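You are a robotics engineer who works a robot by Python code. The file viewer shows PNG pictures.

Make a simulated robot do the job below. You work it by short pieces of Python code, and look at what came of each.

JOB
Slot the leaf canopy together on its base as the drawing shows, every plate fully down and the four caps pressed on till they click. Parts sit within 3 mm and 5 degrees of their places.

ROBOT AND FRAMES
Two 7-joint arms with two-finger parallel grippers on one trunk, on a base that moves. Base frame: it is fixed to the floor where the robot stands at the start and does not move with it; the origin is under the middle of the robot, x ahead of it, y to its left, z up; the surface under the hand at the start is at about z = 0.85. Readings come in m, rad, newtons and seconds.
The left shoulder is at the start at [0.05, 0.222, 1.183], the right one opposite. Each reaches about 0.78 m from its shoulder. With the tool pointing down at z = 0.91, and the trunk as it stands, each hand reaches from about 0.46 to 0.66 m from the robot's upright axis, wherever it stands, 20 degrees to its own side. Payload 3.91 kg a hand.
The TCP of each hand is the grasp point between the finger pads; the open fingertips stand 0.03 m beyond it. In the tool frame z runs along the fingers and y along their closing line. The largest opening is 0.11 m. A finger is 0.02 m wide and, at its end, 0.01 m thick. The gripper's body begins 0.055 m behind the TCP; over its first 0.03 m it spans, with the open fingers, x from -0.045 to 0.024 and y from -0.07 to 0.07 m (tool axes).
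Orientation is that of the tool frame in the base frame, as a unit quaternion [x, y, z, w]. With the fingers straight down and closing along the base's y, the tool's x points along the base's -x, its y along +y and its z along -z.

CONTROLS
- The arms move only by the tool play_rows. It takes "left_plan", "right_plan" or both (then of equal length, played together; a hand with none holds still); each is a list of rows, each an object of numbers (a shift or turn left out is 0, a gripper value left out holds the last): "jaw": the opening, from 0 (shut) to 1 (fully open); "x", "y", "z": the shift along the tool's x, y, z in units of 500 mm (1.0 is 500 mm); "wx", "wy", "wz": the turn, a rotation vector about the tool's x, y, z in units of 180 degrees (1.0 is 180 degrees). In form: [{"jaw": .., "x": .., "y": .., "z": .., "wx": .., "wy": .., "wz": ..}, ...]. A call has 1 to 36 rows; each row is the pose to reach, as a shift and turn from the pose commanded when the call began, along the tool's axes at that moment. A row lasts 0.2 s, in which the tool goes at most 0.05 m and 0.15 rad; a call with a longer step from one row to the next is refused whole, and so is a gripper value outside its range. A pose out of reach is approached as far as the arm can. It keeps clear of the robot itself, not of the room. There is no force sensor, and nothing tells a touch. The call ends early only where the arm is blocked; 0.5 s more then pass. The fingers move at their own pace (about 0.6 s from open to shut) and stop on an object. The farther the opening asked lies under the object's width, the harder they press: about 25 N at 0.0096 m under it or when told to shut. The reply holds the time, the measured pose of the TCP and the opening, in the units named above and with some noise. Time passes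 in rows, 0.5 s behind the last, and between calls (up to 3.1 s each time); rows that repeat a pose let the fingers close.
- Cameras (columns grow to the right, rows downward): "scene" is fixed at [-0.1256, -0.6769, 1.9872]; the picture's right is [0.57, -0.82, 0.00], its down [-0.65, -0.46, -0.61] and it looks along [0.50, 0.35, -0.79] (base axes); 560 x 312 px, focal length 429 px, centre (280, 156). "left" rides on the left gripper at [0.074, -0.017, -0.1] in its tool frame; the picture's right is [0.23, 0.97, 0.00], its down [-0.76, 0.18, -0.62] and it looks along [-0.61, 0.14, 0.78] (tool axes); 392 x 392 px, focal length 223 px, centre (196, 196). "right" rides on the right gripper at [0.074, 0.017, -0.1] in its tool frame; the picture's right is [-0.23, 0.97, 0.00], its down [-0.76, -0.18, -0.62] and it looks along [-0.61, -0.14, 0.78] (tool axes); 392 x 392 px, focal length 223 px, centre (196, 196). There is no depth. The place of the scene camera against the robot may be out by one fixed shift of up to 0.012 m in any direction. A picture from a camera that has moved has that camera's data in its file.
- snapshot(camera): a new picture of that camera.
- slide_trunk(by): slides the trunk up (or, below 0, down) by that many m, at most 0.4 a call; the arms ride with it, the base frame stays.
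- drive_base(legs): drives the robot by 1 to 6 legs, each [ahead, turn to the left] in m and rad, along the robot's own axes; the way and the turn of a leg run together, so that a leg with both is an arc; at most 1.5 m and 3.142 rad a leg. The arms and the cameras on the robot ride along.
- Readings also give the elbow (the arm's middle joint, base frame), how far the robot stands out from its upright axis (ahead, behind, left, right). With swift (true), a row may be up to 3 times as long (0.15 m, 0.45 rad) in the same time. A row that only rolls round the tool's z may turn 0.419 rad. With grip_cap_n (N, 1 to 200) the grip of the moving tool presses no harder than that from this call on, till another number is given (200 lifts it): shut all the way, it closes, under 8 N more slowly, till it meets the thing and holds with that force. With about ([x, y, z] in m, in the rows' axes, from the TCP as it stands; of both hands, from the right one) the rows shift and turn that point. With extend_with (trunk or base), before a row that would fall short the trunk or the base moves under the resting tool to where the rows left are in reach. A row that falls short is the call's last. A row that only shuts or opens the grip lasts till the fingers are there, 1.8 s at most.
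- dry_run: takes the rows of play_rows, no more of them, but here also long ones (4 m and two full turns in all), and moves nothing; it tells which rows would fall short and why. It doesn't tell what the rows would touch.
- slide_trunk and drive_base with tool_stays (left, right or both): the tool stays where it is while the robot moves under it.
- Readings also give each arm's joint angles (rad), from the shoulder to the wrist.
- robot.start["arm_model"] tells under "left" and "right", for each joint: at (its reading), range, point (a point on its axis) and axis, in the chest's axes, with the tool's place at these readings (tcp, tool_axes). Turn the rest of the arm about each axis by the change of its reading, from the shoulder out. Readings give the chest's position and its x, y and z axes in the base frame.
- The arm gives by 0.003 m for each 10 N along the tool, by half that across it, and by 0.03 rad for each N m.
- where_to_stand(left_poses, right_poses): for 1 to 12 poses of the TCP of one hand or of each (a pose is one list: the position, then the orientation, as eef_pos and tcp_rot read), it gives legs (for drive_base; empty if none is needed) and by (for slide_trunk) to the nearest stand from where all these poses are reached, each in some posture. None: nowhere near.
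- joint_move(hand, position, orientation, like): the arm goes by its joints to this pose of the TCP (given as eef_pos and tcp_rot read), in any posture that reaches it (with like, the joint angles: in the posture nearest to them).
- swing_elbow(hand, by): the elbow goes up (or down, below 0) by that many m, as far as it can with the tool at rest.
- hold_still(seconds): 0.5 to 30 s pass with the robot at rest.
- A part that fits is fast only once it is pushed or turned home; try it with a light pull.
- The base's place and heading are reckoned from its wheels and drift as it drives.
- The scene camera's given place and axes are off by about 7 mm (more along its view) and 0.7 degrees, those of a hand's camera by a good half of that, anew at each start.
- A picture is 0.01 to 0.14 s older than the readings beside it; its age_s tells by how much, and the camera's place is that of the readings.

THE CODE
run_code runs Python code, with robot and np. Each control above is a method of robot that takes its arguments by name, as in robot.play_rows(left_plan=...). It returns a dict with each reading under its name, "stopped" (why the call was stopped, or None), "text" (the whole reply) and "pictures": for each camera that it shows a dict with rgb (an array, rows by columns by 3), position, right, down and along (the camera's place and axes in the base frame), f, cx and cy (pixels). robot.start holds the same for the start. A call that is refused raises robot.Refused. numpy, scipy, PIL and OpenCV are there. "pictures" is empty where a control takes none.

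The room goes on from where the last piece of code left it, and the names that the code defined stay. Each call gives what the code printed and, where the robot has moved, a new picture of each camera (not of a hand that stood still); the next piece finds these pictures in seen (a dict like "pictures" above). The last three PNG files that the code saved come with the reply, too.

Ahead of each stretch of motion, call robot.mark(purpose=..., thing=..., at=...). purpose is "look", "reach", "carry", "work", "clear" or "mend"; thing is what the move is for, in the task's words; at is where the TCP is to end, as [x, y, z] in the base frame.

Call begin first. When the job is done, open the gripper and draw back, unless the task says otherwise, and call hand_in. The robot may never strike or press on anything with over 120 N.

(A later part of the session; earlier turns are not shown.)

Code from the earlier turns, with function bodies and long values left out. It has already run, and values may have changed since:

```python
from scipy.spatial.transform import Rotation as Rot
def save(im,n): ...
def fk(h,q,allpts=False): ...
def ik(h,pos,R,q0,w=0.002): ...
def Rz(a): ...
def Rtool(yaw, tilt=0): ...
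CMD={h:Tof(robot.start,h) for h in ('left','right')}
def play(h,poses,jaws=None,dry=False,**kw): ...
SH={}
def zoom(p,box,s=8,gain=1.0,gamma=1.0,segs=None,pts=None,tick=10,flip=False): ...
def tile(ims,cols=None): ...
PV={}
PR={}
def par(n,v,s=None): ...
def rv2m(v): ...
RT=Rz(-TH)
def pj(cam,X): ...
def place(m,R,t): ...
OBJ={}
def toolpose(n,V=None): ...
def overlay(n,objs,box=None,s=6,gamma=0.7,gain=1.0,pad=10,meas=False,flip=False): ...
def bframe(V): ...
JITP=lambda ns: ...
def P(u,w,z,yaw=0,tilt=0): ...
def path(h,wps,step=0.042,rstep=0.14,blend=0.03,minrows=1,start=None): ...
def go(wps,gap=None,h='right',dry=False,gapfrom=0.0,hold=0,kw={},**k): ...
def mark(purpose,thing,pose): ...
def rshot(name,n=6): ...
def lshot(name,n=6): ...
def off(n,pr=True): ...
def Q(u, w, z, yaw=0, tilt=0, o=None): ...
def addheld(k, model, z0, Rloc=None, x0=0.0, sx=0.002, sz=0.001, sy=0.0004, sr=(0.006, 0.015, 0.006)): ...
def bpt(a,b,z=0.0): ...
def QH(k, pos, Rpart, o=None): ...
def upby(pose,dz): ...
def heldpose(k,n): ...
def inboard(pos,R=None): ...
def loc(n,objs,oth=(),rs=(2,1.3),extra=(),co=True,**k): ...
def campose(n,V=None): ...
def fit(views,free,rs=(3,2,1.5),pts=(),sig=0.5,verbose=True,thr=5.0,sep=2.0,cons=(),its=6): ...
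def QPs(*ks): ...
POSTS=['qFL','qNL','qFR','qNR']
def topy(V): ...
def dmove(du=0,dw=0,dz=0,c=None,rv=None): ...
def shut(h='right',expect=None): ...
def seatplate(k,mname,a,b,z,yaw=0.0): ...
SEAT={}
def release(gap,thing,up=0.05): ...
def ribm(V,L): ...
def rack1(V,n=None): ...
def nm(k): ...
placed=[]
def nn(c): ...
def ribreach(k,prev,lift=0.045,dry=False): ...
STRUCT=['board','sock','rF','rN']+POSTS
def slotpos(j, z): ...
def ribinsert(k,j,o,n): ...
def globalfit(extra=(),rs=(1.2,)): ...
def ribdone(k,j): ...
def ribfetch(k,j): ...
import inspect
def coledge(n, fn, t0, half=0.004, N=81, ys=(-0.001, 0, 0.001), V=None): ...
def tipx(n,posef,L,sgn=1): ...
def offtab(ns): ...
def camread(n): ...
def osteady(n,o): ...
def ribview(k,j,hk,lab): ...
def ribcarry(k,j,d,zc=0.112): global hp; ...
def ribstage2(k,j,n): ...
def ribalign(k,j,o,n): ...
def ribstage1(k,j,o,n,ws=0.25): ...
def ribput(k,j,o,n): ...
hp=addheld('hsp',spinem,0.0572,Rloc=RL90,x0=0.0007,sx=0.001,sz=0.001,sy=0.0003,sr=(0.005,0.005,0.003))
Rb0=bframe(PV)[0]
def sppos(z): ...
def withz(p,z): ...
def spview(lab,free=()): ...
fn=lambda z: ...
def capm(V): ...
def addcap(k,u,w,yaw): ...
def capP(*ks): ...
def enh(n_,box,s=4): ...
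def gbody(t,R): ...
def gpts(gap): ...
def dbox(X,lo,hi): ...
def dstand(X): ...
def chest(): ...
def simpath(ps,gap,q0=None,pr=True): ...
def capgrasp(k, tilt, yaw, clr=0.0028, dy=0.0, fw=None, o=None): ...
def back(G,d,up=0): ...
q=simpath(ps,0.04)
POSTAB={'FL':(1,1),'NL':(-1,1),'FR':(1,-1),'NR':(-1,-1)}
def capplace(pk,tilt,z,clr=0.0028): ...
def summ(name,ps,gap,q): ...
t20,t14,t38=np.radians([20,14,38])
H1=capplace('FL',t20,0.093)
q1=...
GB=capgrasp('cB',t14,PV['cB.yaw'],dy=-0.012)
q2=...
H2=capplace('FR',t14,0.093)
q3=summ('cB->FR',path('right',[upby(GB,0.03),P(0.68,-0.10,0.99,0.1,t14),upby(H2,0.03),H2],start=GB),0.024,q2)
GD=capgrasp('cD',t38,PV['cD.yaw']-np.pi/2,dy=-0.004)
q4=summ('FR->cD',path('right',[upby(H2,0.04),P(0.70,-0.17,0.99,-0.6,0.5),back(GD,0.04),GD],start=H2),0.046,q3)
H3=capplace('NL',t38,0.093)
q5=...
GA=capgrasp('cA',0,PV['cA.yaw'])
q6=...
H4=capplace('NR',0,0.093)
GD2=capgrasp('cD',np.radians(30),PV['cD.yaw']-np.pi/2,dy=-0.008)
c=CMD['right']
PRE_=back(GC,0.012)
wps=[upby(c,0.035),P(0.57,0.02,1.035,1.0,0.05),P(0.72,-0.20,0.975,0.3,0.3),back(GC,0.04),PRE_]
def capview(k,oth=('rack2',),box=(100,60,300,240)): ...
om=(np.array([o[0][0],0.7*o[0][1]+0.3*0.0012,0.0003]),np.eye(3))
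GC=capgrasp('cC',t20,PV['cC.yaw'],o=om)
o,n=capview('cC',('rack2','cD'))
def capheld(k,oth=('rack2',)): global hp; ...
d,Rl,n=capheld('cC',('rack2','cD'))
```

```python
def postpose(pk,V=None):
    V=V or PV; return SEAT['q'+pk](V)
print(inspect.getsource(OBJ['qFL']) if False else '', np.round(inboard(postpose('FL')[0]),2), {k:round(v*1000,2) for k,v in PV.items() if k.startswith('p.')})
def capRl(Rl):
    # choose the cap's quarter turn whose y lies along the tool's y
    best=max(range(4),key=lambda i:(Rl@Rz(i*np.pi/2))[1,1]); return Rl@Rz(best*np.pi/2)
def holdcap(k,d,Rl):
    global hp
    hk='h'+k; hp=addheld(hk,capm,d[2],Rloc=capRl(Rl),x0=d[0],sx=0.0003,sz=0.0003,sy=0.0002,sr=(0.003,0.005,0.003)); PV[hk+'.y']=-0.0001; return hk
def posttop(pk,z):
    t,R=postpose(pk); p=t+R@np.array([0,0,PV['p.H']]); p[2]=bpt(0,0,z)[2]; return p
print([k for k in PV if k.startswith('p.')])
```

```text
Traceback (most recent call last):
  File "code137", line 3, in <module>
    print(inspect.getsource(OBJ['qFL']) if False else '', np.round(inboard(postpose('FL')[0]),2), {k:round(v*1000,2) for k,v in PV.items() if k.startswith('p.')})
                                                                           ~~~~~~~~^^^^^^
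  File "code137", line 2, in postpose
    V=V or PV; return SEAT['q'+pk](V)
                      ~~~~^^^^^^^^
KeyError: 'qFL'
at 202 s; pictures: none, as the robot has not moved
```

```python
def qpose(pk,V=None):
    V=V or PV; k='q'+pk; a,b=POSTAB[pk]; R,t=bframe(V)
    return t+R@np.array([a*V['s.a']+V[k+'.a'],b*V['s.b']+V[k+'.b'],V[k+'.z']]),R@rv2m([V[k+'.rx'],V[k+'.ry'],V[k+'.rz']])
def capRl(Rl):
    best=max(range(4),key=lambda i:(Rl@Rz(i*np.pi/2))[1,1]); return Rl@Rz(best*np.pi/2)
def holdcap(k,d,Rl):
    global hp
    hk='h'+k; hp=addheld(hk,capm,d[2],Rloc=capRl(Rl),x0=d[0],sx=0.0003,sz=0.0003,sy=0.0002,sr=(0.003,0.005,0.003)); PV[hk+'.y']=-0.0001; return hk
def posttop(pk,z):
    t,R=qpose(pk); p=t+R@np.array([0,0,PV['p.h']]); p[2]=bpt(0,0,z)[2]; return p
def caphover(hk,pk,lab,post=True):
    n=nn('R'); ln=nn('L'); rshot(n,12); SH[n]['margin']=0.0006; lshot(ln,14)
    ex=QPs('q'+pk) if post else []
    o=loc(n,STRUCT+['draw']+placed+[hk],extra=hp,thr=3)
    OBJ['hx']=lambda V,m:OBJ[hk](V,n)
    loc(ln,['board','sock']+POSTS,['hx','rF','rN']+placed,co=False)
    fit({n:(STRUCT+['draw']+placed+[hk],[]),ln:(STRUCT+placed+['hx'],[])},hp+ex+JITP([n,ln]),rs=(1.5,1.2),thr=3,verbose=0)
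    o=off(n)
    pos,Rr=heldpose(hk,n); print(lab,'cap minus post (u,w,z above base)',inboard(pos)-inboard(posttop(pk,0)),'rot',np.round(Rot.from_matrix(Rr@Rb0.T).as_rotvec()*1000,1),'post top',inboard(posttop(pk,0.089)),'in hand',np.round([PV[k]*1000 for k in hp],2))
    offtab([n])
    uv=pj(campose(ln),pos); uv2=pj(campose(n),pos)
    save(tile([overlay(n,STRUCT+placed+[hk],(uv2[0]-60,uv2[1]-60,uv2[0]+60,uv2[1]+40),s=8,gamma=0.6),tile([zoom(SH[ln],(uv[0]-24,uv[1]-24,uv[0]+24,uv[1]+24),s=10,gamma=0.6,flip=True),overlay(ln,['hx']+STRUCT+placed,(uv[0]-24,uv[1]-24,uv[0]+24,uv[1]+24),s=10,gamma=0.6,flip=True)],2)],1),'a.png')
    return o,n
hk=holdcap('cC',d,Rl)
OP=(np.array([0.0,0.0012,0.0]),np.eye(3))
H=QH(hk,posttop('FL',0.093),Rb0,OP); c=CMD['right']
ps=[upby(c,0.008)]; ps+=path('right',[upby(c,0.04),P(0.70,-0.16,1.0,0.1,t20),P(0.59,0.02,1.04,0,t20),withz(H,1.037),H],start=ps[-1],blend=0.025,step=0.04)
simpath(ps,0.024)
play('right',ps,dry=True)
```

```text
tcp | wall stand armstand table rack canopy ikerr | q
[ 0.835 -0.246  0.892] [ 32 170 191  11  27 260   0] [ 1.12  1.45 -1.57  0.82  1.91 -0.87 -0.16]
[ 0.835 -0.246  0.912] [ 32 170 193  31  36 261   0] [ 1.16  1.49 -1.54  0.86  1.84 -0.92 -0.13]
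[ 0.811 -0.231  0.937] [ 56 155 188  56  42 240   0] [ 1.19  1.62 -1.5   1.12  1.7  -0.96  0.06]
[ 0.781 -0.211  0.954] [ 87 137 186  73  58 214   0] [ 1.19  1.72 -1.46  1.36  1.6  -0.98  0.25]
[ 0.751 -0.192  0.971] [117 126 192  90  75 186   0] [ 1.2   1.81 -1.43  1.56  1.53 -1.03  0.4 ]
[ 0.721 -0.173  0.988] [147 127 205 107  92 163   0] [ 1.2   1.88 -1.39  1.74  1.47 -1.08  0.54]
[ 0.694 -0.148  1.002] [175 117 218 121 106 140   0] [ 1.21  1.92 -1.35  1.9   1.43 -1.14  0.68]
[ 0.673 -0.116  1.01 ] [196 103 224 129 114 116   0] [ 1.21  1.9  -1.31  2.02  1.38 -1.21  0.84]
[ 0.653 -0.083  1.017] [216 102 235 136 126  84   0] [ 1.22  1.86 -1.27  2.12  1.34 -1.29  0.99]
[ 0.632 -0.049  1.025] [237 116 252 143 142  54   0] [ 1.24  1.79 -1.23  2.2   1.32 -1.39  1.15]
[ 0.612 -0.016  1.032] [257 136 272 151 166  29   0] [ 1.26  1.69 -1.19  2.27  1.3  -1.5   1.3 ]
[0.594 0.018 1.038] [276 155 293 157 193  28   0] [ 1.28  1.56 -1.17  2.31  1.3  -1.62  1.45]
[0.586 0.057 1.04 ] [283 162 293 158 218  29   0] [ 1.31  1.39 -1.17  2.28  1.27 -1.71  1.56]
[0.582 0.096 1.039] [287 166 277 158 246  29   0] [ 1.33  1.23 -1.19  2.22  1.25 -1.78  1.64]
[0.578 0.135 1.039] [291 169 256 158 276  28   0] [ 1.35  1.07 -1.21  2.15  1.22 -1.82  1.7 ]
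[0.574 0.175 1.039] [295 172 237 157 309  28   0] [ 1.37  0.93 -1.23  2.05  1.19 -1.85  1.74]
[0.57  0.214 1.038] [299 175 224 157 343  27   0] [ 1.39  0.79 -1.26  1.94  1.17 -1.87  1.76]
[0.566 0.253 1.038] [303 179 223 157 378  27   0] [ 1.41  0.66 -1.28  1.82  1.14 -1.87  1.77]
[0.562 0.293 1.037] [307 182 230 156 414  27   0] [ 1.43  0.53 -1.3   1.68  1.12 -1.86  1.76]
[0.558 0.33  1.03 ] [311 182 240 149 446  20   0] [ 1.44  0.41 -1.32  1.53  1.09 -1.83  1.74]
[0.558 0.336 1.002] [312 168 235 121 443  -9   0] [ 1.4   0.4  -1.35  1.51  1.05 -1.78  1.75]
[0.558 0.336 0.988] [312 161 232 107 440 -23   0] [ 1.37  0.4  -1.37  1.5   1.03 -1.75  1.76]
22 every row is in reach
at 202 s; pictures: scene
```

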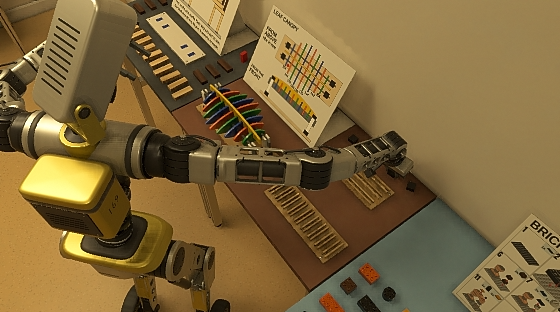

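```python
ps=[upby(c,0.008)]; ps+=path('right',[upby(c,0.04),P(0.70,-0.16,1.0,0.1,t20),P(0.59,0.02,1.04,0,t20),withz(H,1.034),upby(H,0.008)],start=ps[-1],blend=0.025,step=0.04)+[H]
mark('carry','cap to the far left post',upby(H,-0.01))
play('right',ps)
o,n=caphover(hk,'FL','hover')
```

```text
t=206.9 stopped None | meas(tab) [0.5585 0.3331 0.9876] err mm [ 0.67 -2.45 -0.58] rot err mrad [ 3.6 -1.1  0.3] gap 0.0238 q [1.421, 0.412, -1.426, 1.515, 1.086, -1.719, 1.777] chest [0.1027, 0.0409, 1.1863]
coarse [0.5 1. ]
R84/board n=92 med=0.17; R84/sock n=111 med=0.13; R84/rF n=72 med=0.17; R84/rN n=242 med=0.18; R84/qFL n=3 med=0.44; R84/qNL n=147 med=0.32; R84/draw n=130 med=0.15; R84/sG170b n=7 med=0.19; R84/sO186 n=52 med=0.29; R84/sB184 n=77 med=0.34; R84/sG170a n=142 med=0.19; R84/sO144 n=300 med=0.16; R84/sB104 n=202 med=0.31; R84/ssp n=272 med=0.14; R84/hcC n=58 med=0.08
hcC.x=5.02(0.19), hcC.y=-0.06(0.13), hcC.z=34.23(0.26), hcC.rx=-0.08(2.97), hcC.ry=-0.46(4.78), hcC.rz=-0.09(2.97)
  jitter [-0.82 -0.06 -0.39  0.27 -0.38 -0.09]
R84 true minus cmd mm [-0.12 -2.59 -0.66] mrad [3.  1.1 1.5]
L47/board n=154 med=0.33; L47/sock n=95 med=0.18; L47/qFL n=69 med=0.20; L47/qNL n=79 med=0.15; L47/qFR n=5 med=0.17; L47/qNR n=26 med=0.18

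  jitter [-0.51 -0.21  0.04 -0.32  0.86 -1.52]
L47 true minus cmd mm [-0.67 -1.58 -0.77] mrad [-1.1  0.2 -0.5]
R84 true minus cmd mm [-0.13 -2.57 -0.65] mrad [2.9 1.1 1.5]
hover cap minus post (u,w,z above base) [ 0.03 -1.23 92.26] rot [3.  0.7 1.6] post top [ 25.74 144.33  89.  ] in hand [ 5.02 -0.04 34.25 -0.06 -0.37 -0.07]
R84 [0.5578 0.3356 0.9882] read-cmd [ 0.7 -2.4 -0.6] camread-cmd [ 0.7 -2.5 -0.3] true-cam [-0.8 -0.1 -0.4] true-cmd [-0.1 -2.6 -0.7] [0.1027, 0.0409, 1.1863] [0.1021, 0.0384, 0.383]
at 207 s; pictures: scene, right, a.png
```

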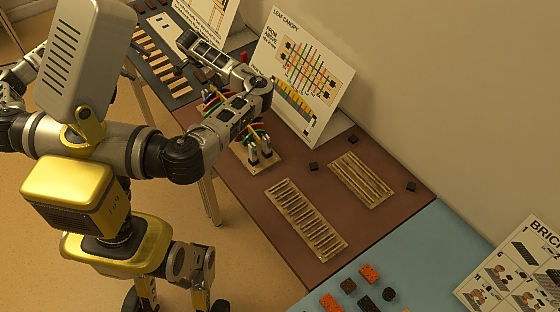

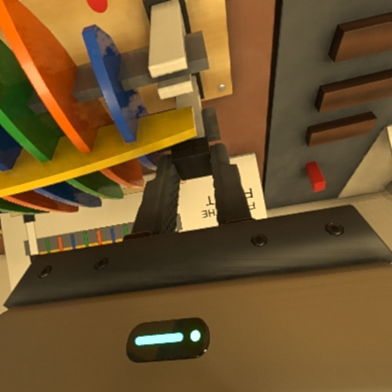

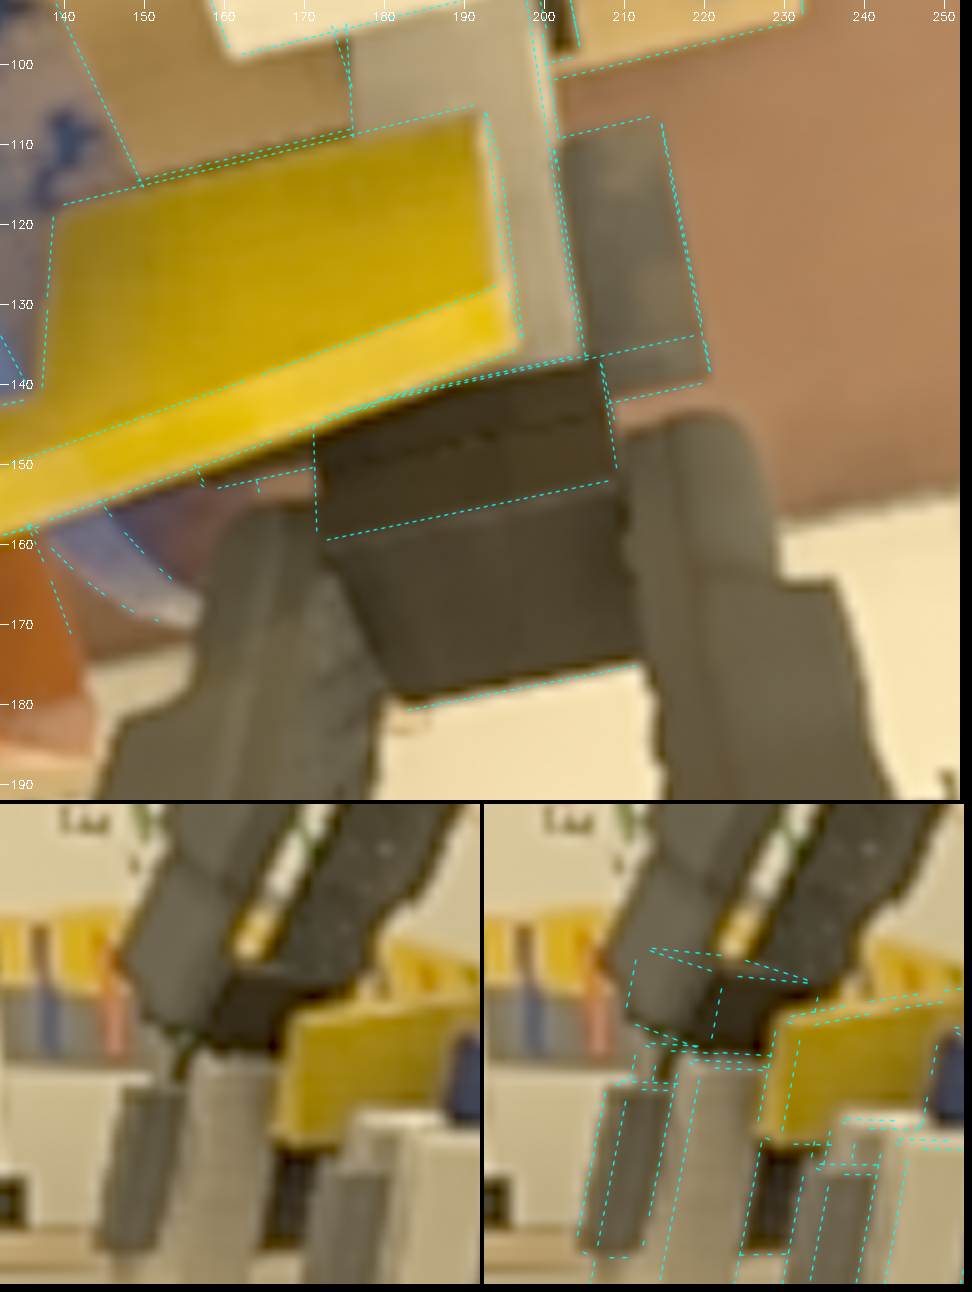

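```python
mark('work','cap pressed onto the far left post',dmove(0,0.0012,-0.0093))
r=play('right',[dmove(0,0.0011,-0.001),dmove(0,0.0011,-0.004),dmove(0,0.0011,-0.0075)])
o,n=caphover(hk,'FL','on the post')
```

```text
t=207.7 stopped None | meas(tab) [0.5571 0.3339 0.9809] err mm [-0.76 -2.78  0.22] rot err mrad [2.8 1.1 2.6] gap 0.0238 q [1.407, 0.407, -1.431, 1.508, 1.075, -1.709, 1.778] chest [0.1028, 0.0409, 1.1863]
coarse [0.  0.5]
R85/board n=117 med=0.20; R85/sock n=141 med=0.17; R85/rF n=43 med=0.12; R85/rN n=244 med=0.18; R85/qFL n=7 med=0.87; R85/qNL n=155 med=0.36; R85/draw n=91 med=0.12; R85/sG170b n=3 med=0.22; R85/sO186 n=42 med=0.25; R85/sB184 n=67 med=0.34; R85/sG170a n=124 med=0.19; R85/sO144 n=280 med=0.13; R85/sB104 n=197 med=0.32; R85/ssp n=314 med=0.17; R85/hcC n=59 med=0.09
hcC.x=4.93(0.18), hcC.y=-0.02(0.16), hcC.z=34.23(0.26), hcC.rx=0.01(2.97), hcC.ry=-0.20(4.72), hcC.rz=-0.11(2.96)
  jitter [-0.26  0.12 -0.56  0.27 -0.99 -1.16]
R85 true minus cmd mm [-0.56 -2.37 -0.58] mrad [1.4 0.5 1.7]
L48/board n=154 med=0.35; L48/sock n=95 med=0.17; L48/qFL n=65 med=0.16; L48/qNL n=79 med=0.16; L48/qFR n=5 med=0.28; L48/qNR n=26 med=0.23

  jitter [-0.4  -0.35 -0.08 -0.34  1.   -0.79]
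L48 true minus cmd mm [-0.51 -1.72 -0.79] mrad [-0.8 -0.1 -0.7]
R85 true minus cmd mm [-0.56 -2.36 -0.58] mrad [1.4 0.5 1.6]
on the post cap minus post (u,w,z above base) [-0.3   0.05 84.9 ] rot [1.4 0.5 1.7] post top [ 25.72 144.33  89.  ] in hand [ 4.94 -0.02 34.21 -0.01  0.   -0.1 ]
R85 [0.5578 0.3367 0.9807] read-cmd [-0.8 -2.8  0.2] camread-cmd [-0.3 -2.5 -0. ] true-cam [-0.3  0.1 -0.6] true-cmd [-0.6 -2.4 -0.6] [0.1028, 0.0409, 1.1863] [0.1021, 0.0384, 0.383]
at 208 s; pictures: scene, right, a.png
```

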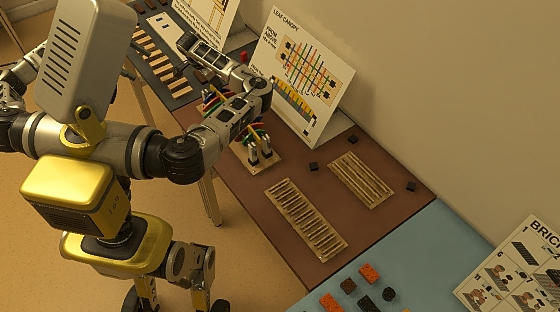

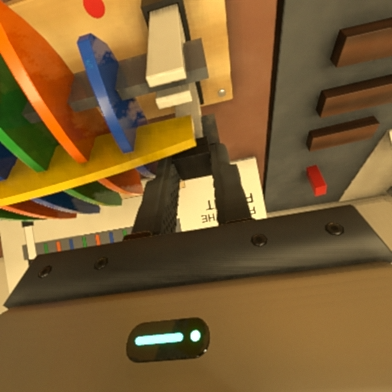

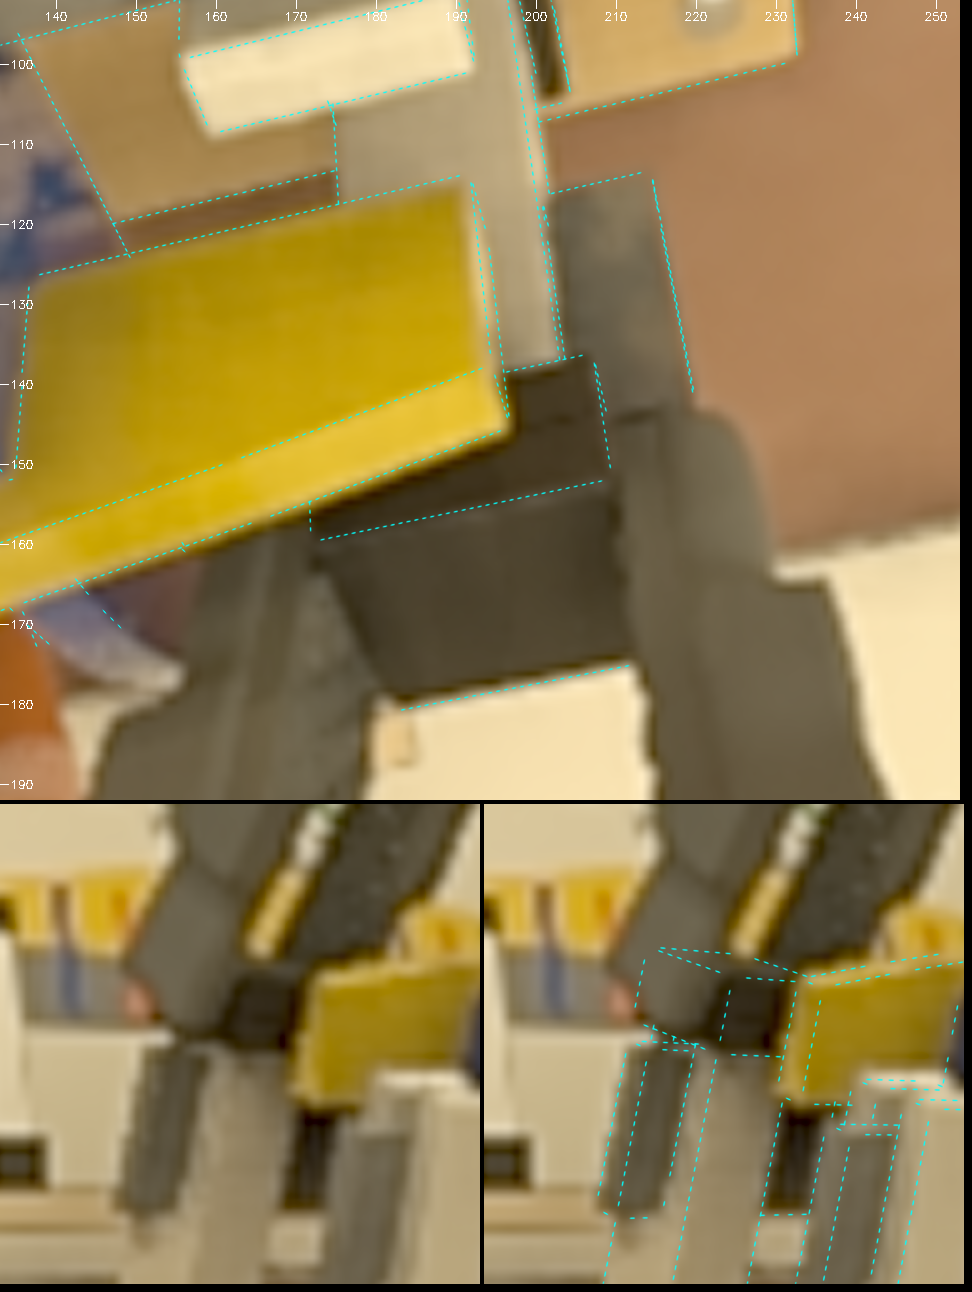

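```python
r=play('right',[dmove(0.0002,0,-0.003),dmove(0.0002,0,-0.006),dmove(0.0002,0,-0.008)])
o,n=caphover(hk,'FL','pressed',post=False)
```

```text
t=208.5 stopped None | meas(tab) [0.5583 0.3338 0.9789] err mm [ 0.24 -2.89  6.22] rot err mrad [ 2.3 -3.3 -1.9] gap 0.0238 q [1.403, 0.405, -1.433, 1.503, 1.066, -1.707, 1.778] chest [0.1013, 0.0423, 1.1865]
coarse [0.  0.5]
R86/board n=118 med=0.17; R86/sock n=138 med=0.23; R86/rF n=43 med=0.11; R86/rN n=249 med=0.16; R86/qFL n=8 med=0.47; R86/qNL n=158 med=0.31; R86/draw n=89 med=0.12; R86/sG170b n=3 med=0.30; R86/sO186 n=42 med=0.33; R86/sB184 n=64 med=0.32; R86/sG170a n=122 med=0.20; R86/sO144 n=271 med=0.13; R86/sB104 n=207 med=0.34; R86/ssp n=312 med=0.17; R86/hcC n=58 med=0.09
hcC.x=4.83(0.18), hcC.y=-0.00(0.16), hcC.z=34.17(0.26), hcC.rx=0.06(2.97), hcC.ry=-0.13(4.73), hcC.rz=-0.04(2.96)
  jitter [-0.42  0.18 -0.45 -0.55 -1.85  0.76]
R86 true minus cmd mm [-0.66 -2.48  6.02] mrad [ 1.2 -4.4  0.3]
L49/board n=154 med=0.35; L49/sock n=96 med=0.17; L49/qFL n=66 med=0.19; L49/qNL n=78 med=0.16; L49/qFR n=5 med=0.22; L49/qNR n=27 med=0.18

  jitter [-0.5  -0.67 -0.    0.04  0.61 -1.29]
L49 true minus cmd mm [-0.93 -1.99 -0.26] mrad [-0.5 -0.4 -1.3]
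R86 true minus cmd mm [-0.66 -2.47  6.02] mrad [ 1.2 -4.4  0.3]
pressed cap minus post (u,w,z above base) [ 0.03 -0.06 83.63] rot [ 1.1 -4.2  0.3] post top [ 25.72 144.33  89.  ] in hand [ 4.84  0.01 34.15  0.04  0.14 -0.02]
R86 [0.558  0.3367 0.9727] read-cmd [ 0.2 -2.9  6.2] camread-cmd [-0.2 -2.7  6.5] true-cam [-0.4  0.2 -0.4] true-cmd [-0.7 -2.5  6. ] [0.1013, 0.0423, 1.1865] [0.1021, 0.0383, 0.383]
at 209 s; pictures: scene, a.png
```

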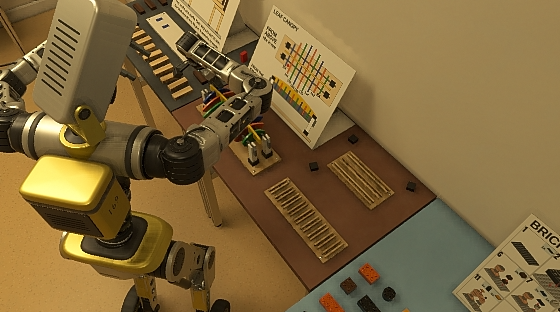

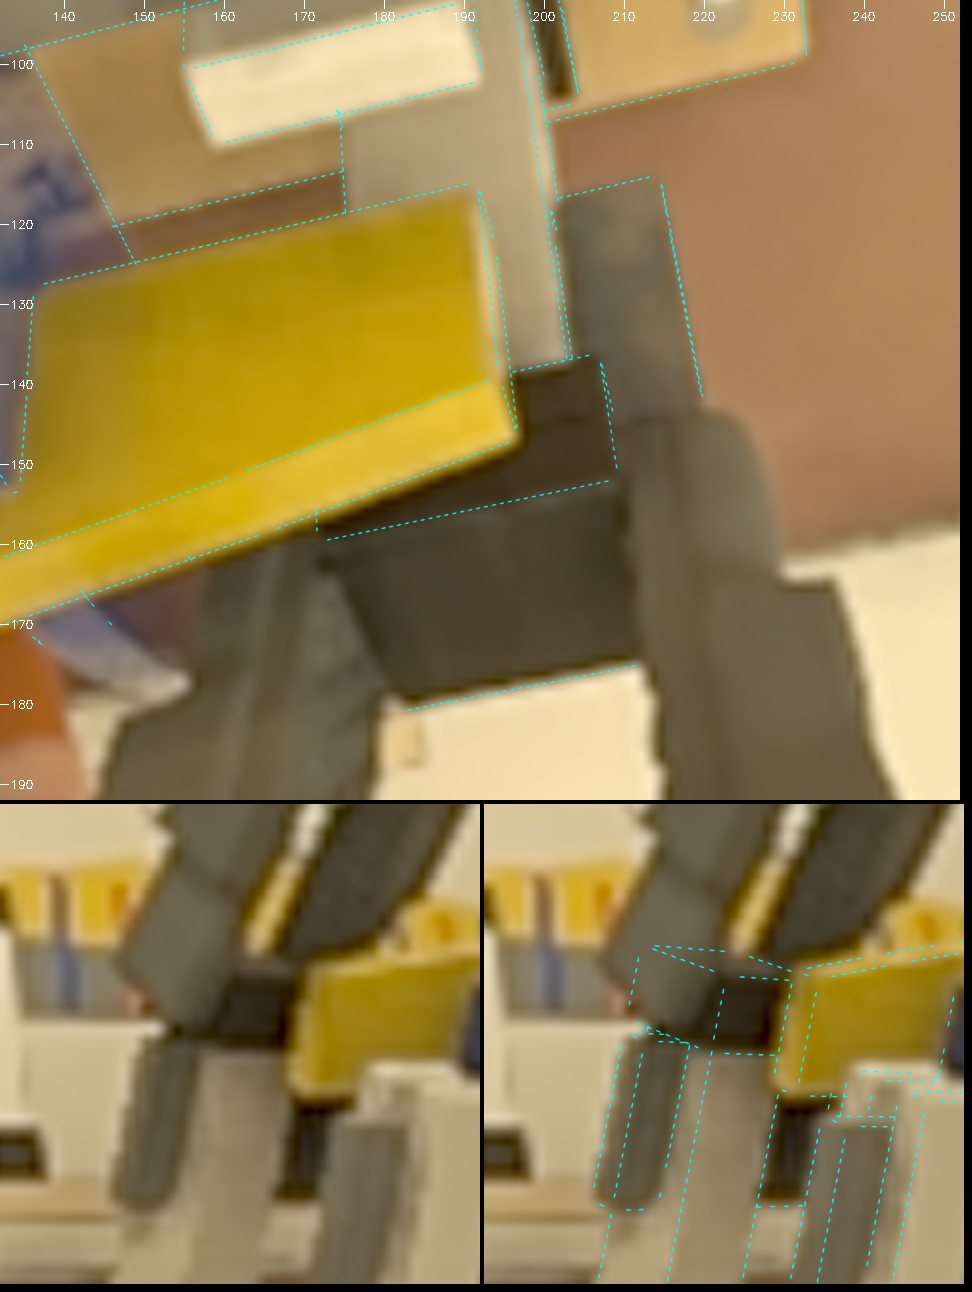

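```python
r=play('right',[dmove(0,0,-0.0025),dmove(0,0,-0.0048)])
o,n=caphover(hk,'FL','pressed harder',post=False)
```

```text
t=209.2 stopped None | meas(tab) [0.5579 0.3341 0.9788] err mm [-0.08 -2.57 10.92] rot err mrad [ 2.6 -7.3  0.2] gap 0.0238 q [1.401, 0.403, -1.433, 1.503, 1.061, -1.705, 1.778] chest [0.1009, 0.0413, 1.1872]
coarse [1.  0.5]
R87/board n=119 med=0.15; R87/sock n=138 med=0.25; R87/rF n=43 med=0.11; R87/rN n=274 med=0.17; R87/qFL n=8 med=0.46; R87/qNL n=154 med=0.34; R87/draw n=91 med=0.11; R87/sG170b n=2 med=0.11; R87/sO186 n=41 med=0.31; R87/sB184 n=60 med=0.33; R87/sG170a n=123 med=0.22; R87/sO144 n=268 med=0.13; R87/sB104 n=203 med=0.32; R87/ssp n=309 med=0.17; R87/hcC n=58 med=0.10
hcC.x=4.88(0.18), hcC.y=-0.00(0.16), hcC.z=34.19(0.26), hcC.rx=0.11(2.97), hcC.ry=-0.22(4.72), hcC.rz=-0.13(2.95)
  jitter [-0.77 -0.17  0.14 -0.22 -1.32 -0.46]
R87 true minus cmd mm [-0.91 -2.1  10.8 ] mrad [ 2.2 -8.1 -0. ]
L50/board n=154 med=0.35; L50/sock n=98 med=0.19; L50/qFL n=66 med=0.14; L50/qNL n=81 med=0.14; L50/qFR n=5 med=0.31; L50/qNR n=27 med=0.22

  jitter [-0.63 -0.71  0.11 -0.48  0.6  -1.36]
L50 true minus cmd mm [-1.45 -2.38 -0.02] mrad [-0.2 -0.8 -1.1]
R87 true minus cmd mm [-0.92 -2.1  10.81] mrad [ 2.2 -8.1 -0. ]
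pressed harder cap minus post (u,w,z above base) [-0.15  0.34 83.63] rot [ 2.1 -8.   0.1] post top [ 25.72 144.33  89.  ] in hand [ 4.89  0.   34.14  0.04  0.16 -0.08]
R87 [0.558  0.3367 0.9679] read-cmd [-0.1 -2.6 10.9] camread-cmd [-0.1 -1.9 10.7] true-cam [-0.8 -0.2  0.1] true-cmd [-0.9 -2.1 10.8] [0.1009, 0.0413, 1.1872] [0.1021, 0.0383, 0.383]
at 209 s; pictures: scene, a.png
```

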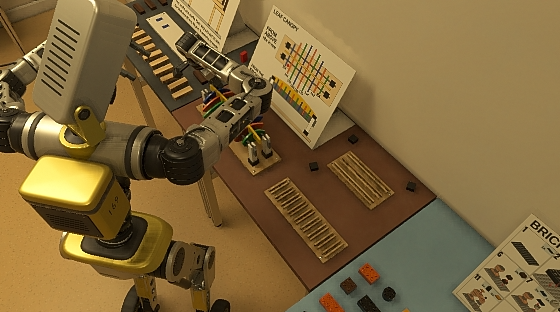

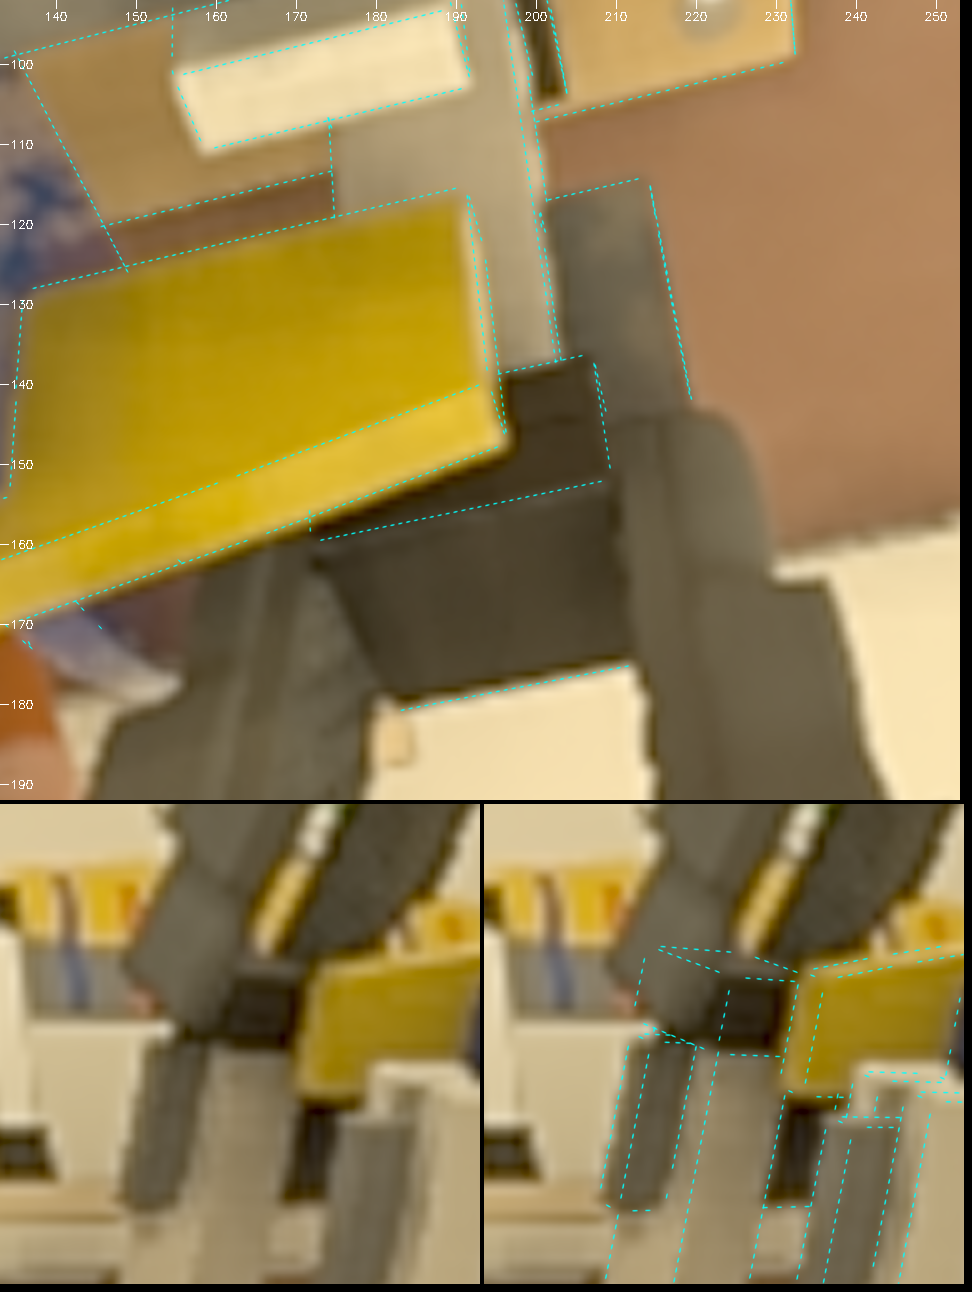

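```python
mark('work','light pull on the far left cap',dmove(0,0,0.0134))
r=play('right',[dmove(0,0,0.008),dmove(0,0,0.0114),dmove(0,0,0.0135)])
n0='R87'; l0='L50'
n=nn('R'); ln=nn('L'); rshot(n,12); SH[n]['margin']=0.0006; lshot(ln,14)
o=loc(n,['board','sock','draw','qNL','rN',hk],[q for q in STRUCT+placed if q not in ('board','sock','qNL','rN')],extra=hp,thr=3)
pos,Rr=heldpose(hk,n); print('cap',inboard(pos)); offtab([n])
OBJ['hx']=lambda V,m:OBJ[hk](V,n)
loc(ln,['board','sock'],['hx','rF','rN']+placed+POSTS,co=False)
box=(130,60,250,190)
save(tile([overlay(n0,STRUCT+placed+[hk],box,s=5,gamma=0.6),overlay(n,STRUCT+placed+[hk],box,s=5,gamma=0.6)],2),'a.png')
box=(165,100,225,170)
save(tile([overlay(l0,STRUCT+placed,box,s=10,gamma=0.6,flip=True),overlay(ln,STRUCT+placed,box,s=10,gamma=0.6,flip=True)],2),'b.png')
```

```text
t=210.1 stopped None | meas(tab) [0.5582 0.3354 0.9794] err mm [ 0.22 -1.31 -1.98] rot err mrad [0.9 2.8 0.2] gap 0.0238 q [1.405, 0.405, -1.426, 1.503, 1.073, -1.712, 1.773] chest [0.1031, 0.0411, 1.1869]
coarse [1.5 0. ]
R88/board n=114 med=0.20; R88/sock n=134 med=0.16; R88/draw n=93 med=0.12; R88/qNL n=155 med=0.28; R88/rN n=268 med=0.16; R88/hcC n=60 med=0.10
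hcC.x=4.88(0.18), hcC.y=-0.05(0.16), hcC.z=34.17(0.26), hcC.rx=-0.01(2.97), hcC.ry=-0.25(4.70), hcC.rz=-0.27(2.96)
  jitter [-0.28 -0.77 -0.46 -1.35 -1.2  -0.54]
R88 true minus cmd mm [-0.03 -2.2  -1.69] mrad [-1.6  2.9  1.2]
cap [ 26.11 144.41  84.53]
R88 [0.558  0.3367 0.9814] read-cmd [ 0.2 -1.3 -2. ] camread-cmd [ 0.3 -1.4 -1.2] true-cam [-0.3 -0.8 -0.5] true-cmd [-0.  -2.2 -1.7] [0.1031, 0.0411, 1.1869] [0.1021, 0.0384, 0.383]
L51/board n=154 med=0.36; L51/sock n=96 med=0.17

  jitter [ 0.22 -0.29 -0.24  0.48  0.51  0.49]
L51 true minus cmd mm [-1.11 -1.68 -0.32] mrad [-0.8 -0.   0.1]
at 210 s; pictures: scene, a.png, b.png
```

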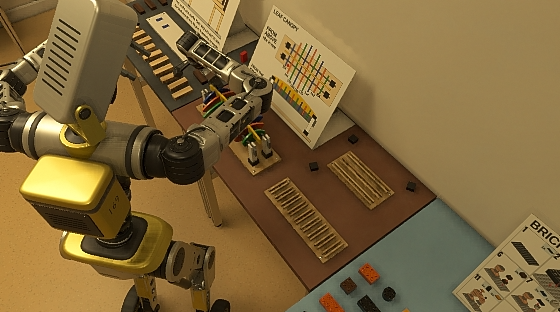

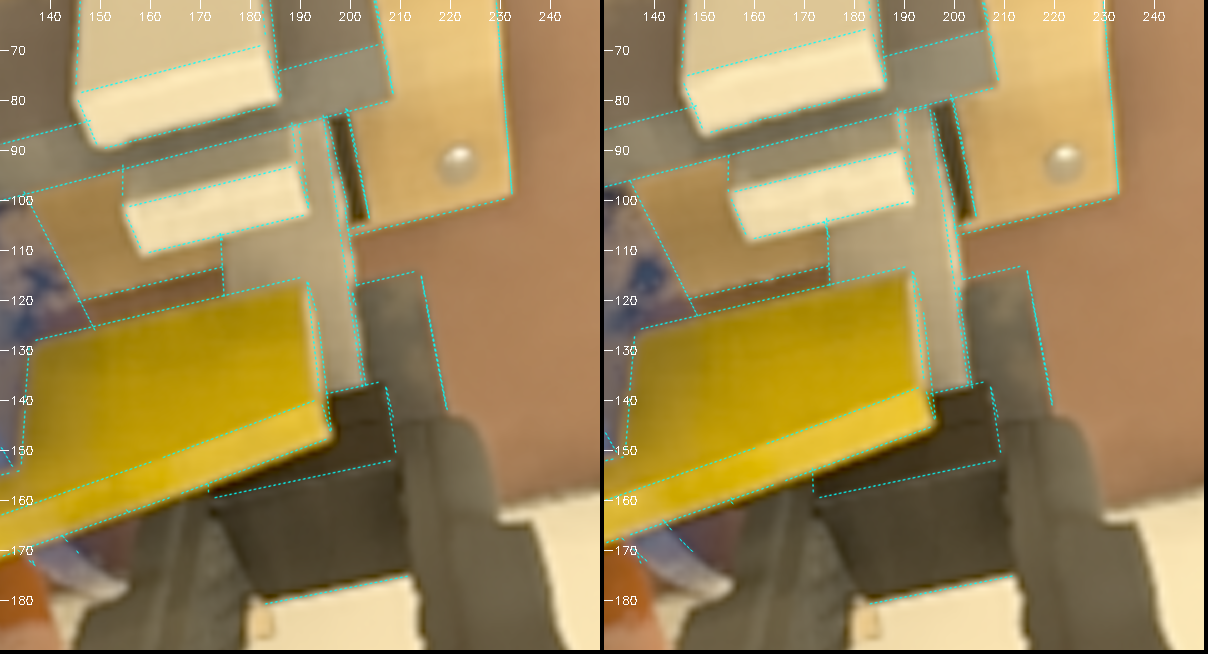

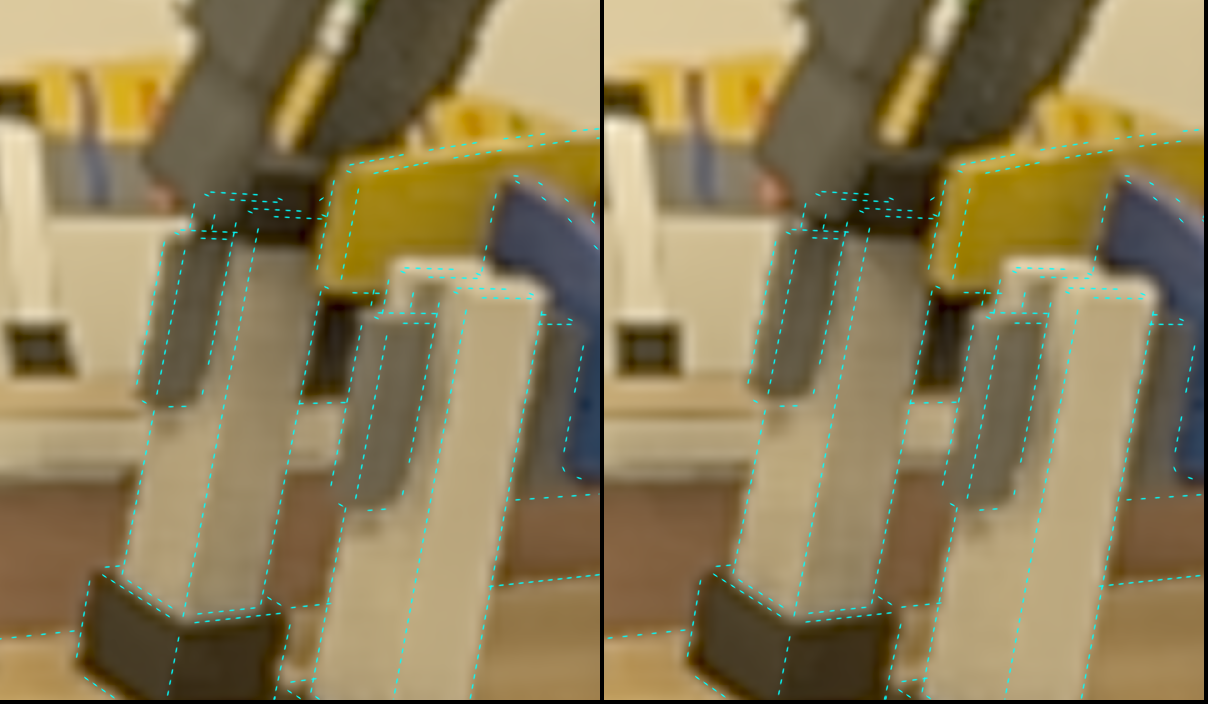

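```python
def railend_gap(n,pk,hk):
    # height of the rail's lower edge at its stub, taking the held cap's bottom as zero
    pos,Rr=heldpose(hk,n); a,b=POSTAB[pk]; tq=posttop(pk,0)
    fn=lambda t,y: np.array([tq[0],tq[1],pos[2]])+Rb0@np.array([-0.003,b*0.0155+y,t])
    t,c=coledge(n,fn,-0.0305,half=0.004,ys=(-0.002,-0.001,0,0.001,0.002)); return round(t*1000,2),round(c,1)
for n_ in ('R84','R85','R86','R87','R88'):
    try: print(n_,inboard(heldpose(hk,n_)[0])[2],railend_gap(n_,'FL',hk))
    except Exception as e: print(n_,e)
# left camera: heights of cap's lower edge and the rail stub's lower edge
for ln_ in ('L47','L48','L49','L50','L51'):
    tq=posttop('FL',0)
    f1=lambda t,y: tq+Rb0@np.array([y,0.020,t]); f2=lambda t,y: tq+Rb0@np.array([-0.012,y+0.004,t])
    print(ln_,np.round(coledge(ln_,f1,0.053,half=0.005)[0]*1000,2),np.round(coledge(ln_,f2,0.084,half=0.005)[0]*1000,2))
save(tile([zoom(SH[n_],(190,105,230,155),s=8,gamma=0.5) for n_ in ('R85','R86','R87','R88')],4),'a.png')
```

```text
R84 92.38 (np.float64(-29.32), np.float64(18.8))
R85 84.96 (np.float64(-31.51), np.float64(35.0))
R86 83.59 (np.float64(-30.38), np.float64(35.6))
R87 83.61 (np.float64(-30.38), np.float64(37.7))
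R88 84.53 (np.float64(-30.07), np.float64(35.4))
L47 53.09 81.84
L48 53.16 84.73
L49 53.04 83.63
L50 52.66 83.76
L51 54.26 85.07
at 210 s; pictures: a.png
```

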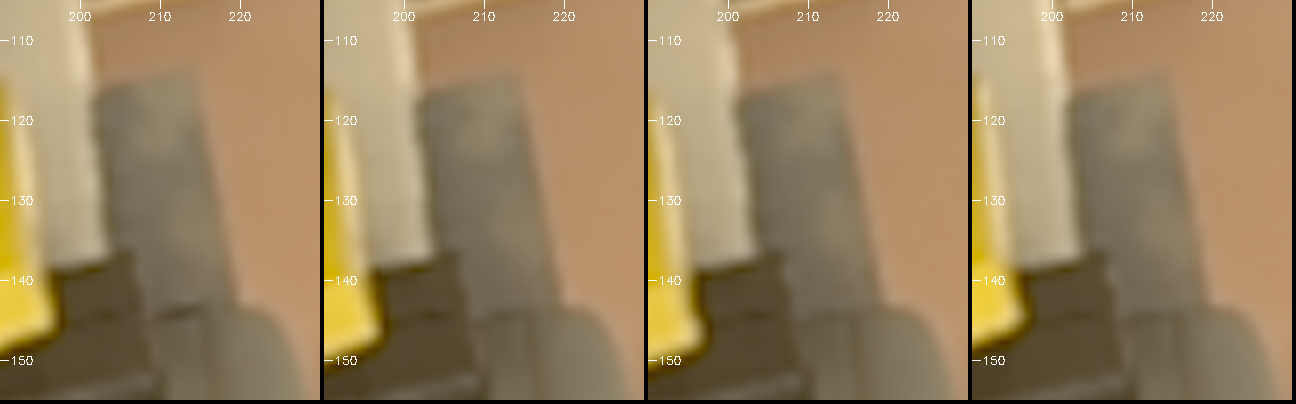

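```python
def seatcap(pk,z=0.0835):
    k='k'+pk; par(k+'.a',0,0.0005);par(k+'.b',0,0.0005);par(k+'.z',z,0.001)
    def f(V,n=None):
        t,R=qpose(pk,V); return place(capm(V),R,t+R@np.array([V[k+'.a'],V[k+'.b'],V[k+'.z']]))
    OBJ[k]=f; placed.append(k)
mark('work','far left cap and its post back down',dmove(0,0,-0.0048))
r=play('right',[dmove(0,0,-0.003),dmove(0,0,-0.0048)])
seatcap('FL')
release(0.031,'cap',0.05)
c=CMD['right']
OS=(np.array([-0.0005,0.0018,0.0004]),np.eye(3))
GB=capgrasp('cB',t14,PV['cB.yaw'],dy=-0.013,o=OS)
PB=(GB[0]+RT.T@np.array([-0.022,-0.012,0.034]),GB[1])
wps=[upby(c,0.012),upby(c,0.058),P(0.58,0.03,1.037,0,0.3),P(0.67,-0.115,0.995,0.12,t14),PB]
ps=path('right',wps,blend=0.025); tg=path.tags; q=simpath(ps,0.06)
play('right',ps,dry=True)
```

```text
t=210.5 stopped None | meas(tab) [0.558  0.3341 0.979 ] err mm [ 0.02 -2.54  2.42] rot err mrad [0.9 2.8 0.2] gap 0.0238 q [1.401, 0.403, -1.428, 1.501, 1.068, -1.71, 1.775] chest [0.1028, 0.041, 1.1872]
t=211.2 stopped None | meas(tab) [0.5575 0.3354 0.9751] err mm [-0.54 -1.25 -1.48] rot err mrad [-2.3 -1.8 -0.3] gap 0.0307 q [1.398, 0.403, -1.431, 1.501, 1.063, -1.707, 1.777] chest [0.1029, 0.0411, 1.187]
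tcp | wall stand armstand table rack canopy ikerr | q
[0.558 0.337 0.997] [311 166 237 116 426 -14   0] [ 1.43  0.4  -1.41  1.5   1.09 -1.74  1.77]
[0.559 0.324 1.033] [310 183 242 152 425  22   0] [ 1.48  0.43 -1.37  1.55  1.14 -1.81  1.76]
[0.562 0.283 1.035] [307 181 231 154 388  24   0] [ 1.47  0.57 -1.35  1.71  1.17 -1.83  1.78]
[0.565 0.242 1.035] [304 179 226 154 351  25   0] [ 1.45  0.7  -1.33  1.86  1.2  -1.83  1.79]
[0.568 0.201 1.036] [300 177 231 154 316  25   0] [ 1.44  0.84 -1.31  1.98  1.23 -1.83  1.78]
[0.571 0.159 1.036] [297 174 247 155 282  25   0] [ 1.42  0.99 -1.29  2.09  1.26 -1.81  1.75]
[0.574 0.118 1.036] [293 172 268 155 250  26   0] [ 1.41  1.15 -1.28  2.18  1.29 -1.78  1.7 ]
[0.577 0.077 1.037] [290 170 286 155 221  26   0] [ 1.4   1.31 -1.26  2.25  1.32 -1.73  1.62]
[0.581 0.036 1.036] [285 165 296 155 196  25   0] [ 1.39  1.48 -1.26  2.3   1.34 -1.67  1.51]
[ 0.599 -0.     1.028] [266 146 274 147 166  18   0] [ 1.37  1.62 -1.29  2.27  1.35 -1.57  1.34]
[ 0.62  -0.034  1.018] [244 125 248 137 139  21   0] [ 1.35  1.72 -1.32  2.2   1.37 -1.47  1.16]
[ 0.641 -0.069  1.008] [221 103 226 127 120  51   0] [ 1.34  1.8  -1.36  2.11  1.39 -1.39  0.98]
[ 0.663 -0.102  0.998] [198  90 209 117 105  83   0] [ 1.33  1.84 -1.4   1.99  1.42 -1.32  0.81]
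[ 0.697 -0.111  0.98 ] [164  64 173  99  83 101   0] [ 1.31  1.77 -1.43  1.83  1.43 -1.26  0.7 ]
[ 0.733 -0.105  0.96 ] [128  40 132  79  63 103   0] [ 1.29  1.65 -1.45  1.66  1.43 -1.21  0.64]
[ 0.769 -0.1    0.94 ] [ 92  26  94  59  44 104   0] [ 1.27  1.53 -1.47  1.47  1.45 -1.17  0.56]
[ 0.795 -0.095  0.925] [ 65  19  67  44  29 104   0] [ 1.26  1.44 -1.48  1.3   1.47 -1.14  0.49]
[ 0.808 -0.093  0.918] [ 53  17  56  37  24 107   0] [ 1.25  1.39 -1.48  1.22  1.48 -1.13  0.45]
18 every row is in reach
at 211 s; pictures: scene, right
```

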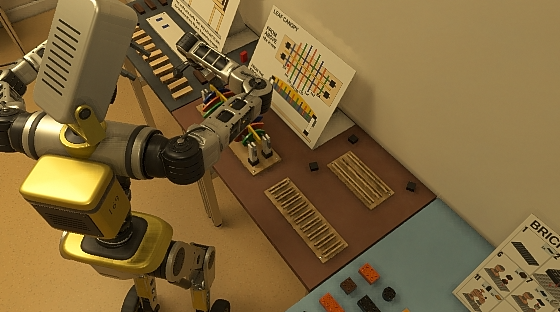

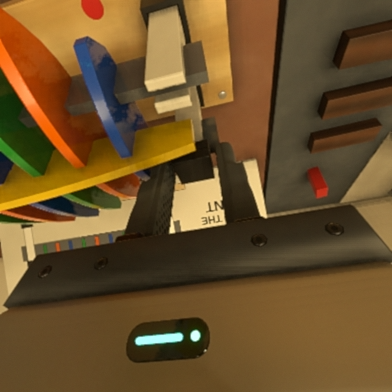

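```python
def leave(wps,gap,up=0.04,**k):
    c=CMD['right']; ps=[upby(c,0.014),upby(c,up)]
    p2=path('right',wps,start=ps[-1],**k); return play('right',ps+p2,[None,None,None]+[gap/0.11]*(len(p2)-1))
mark('reach','cap',GB)
leave([upby(c,0.058),P(0.58,0.03,1.037,0,0.3),P(0.67,-0.115,0.995,0.12,t14),PB],0.06,blend=0.025)
n=nn('R'); rshot(n,12); SH[n]['margin']=0.001
o=loc(n,['rack2','cD'],['cB'],thr=3)
PR['cB.yaw']=(0.14,0.2)
fit({n:(['cB'],['rack2'])},capP('cB'),rs=(3,2,1.3),thr=3); offtab([n])
save(overlay(n,['cB','cD','rack2','draw'],(0,0,392,250),s=3,gamma=0.6),'a.png')
```

```text
t=215.4 stopped None | meas(tab) [ 0.81   -0.0966  0.92  ] err mm [ 1.99 -3.13  1.84] rot err mrad [ 0.4 -1.3  0.4] gap 0.0598 q [1.325, 1.388, -1.553, 1.211, 1.501, -1.121, 0.44] chest [0.1029, 0.0422, 1.186]
coarse [-1.5  0.5]
R89/rack2 n=804 med=0.12

  jitter [-0.01  1.24  0.1   0.33  0.01  0.67]
R89 true minus cmd mm [ 1.4  -1.41  1.61] mrad [-0.6 -1.1  1.5]
R89/cB n=95 med=0.15
cB.u=833.73(0.19), cB.w=-70.15(0.27), cB.yaw=75.04(22.61)
R89 [ 0.808  -0.0935  0.9182] read-cmd [ 2.  -3.1  1.8] camread-cmd [ 1.4 -2.7  1.5] true-cam [-0.   1.2  0.1] true-cmd [ 1.4 -1.4  1.6] [0.1029, 0.0422, 1.186] [0.1021, 0.0384, 0.383]
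at 215 s; pictures: scene, right, a.png
```

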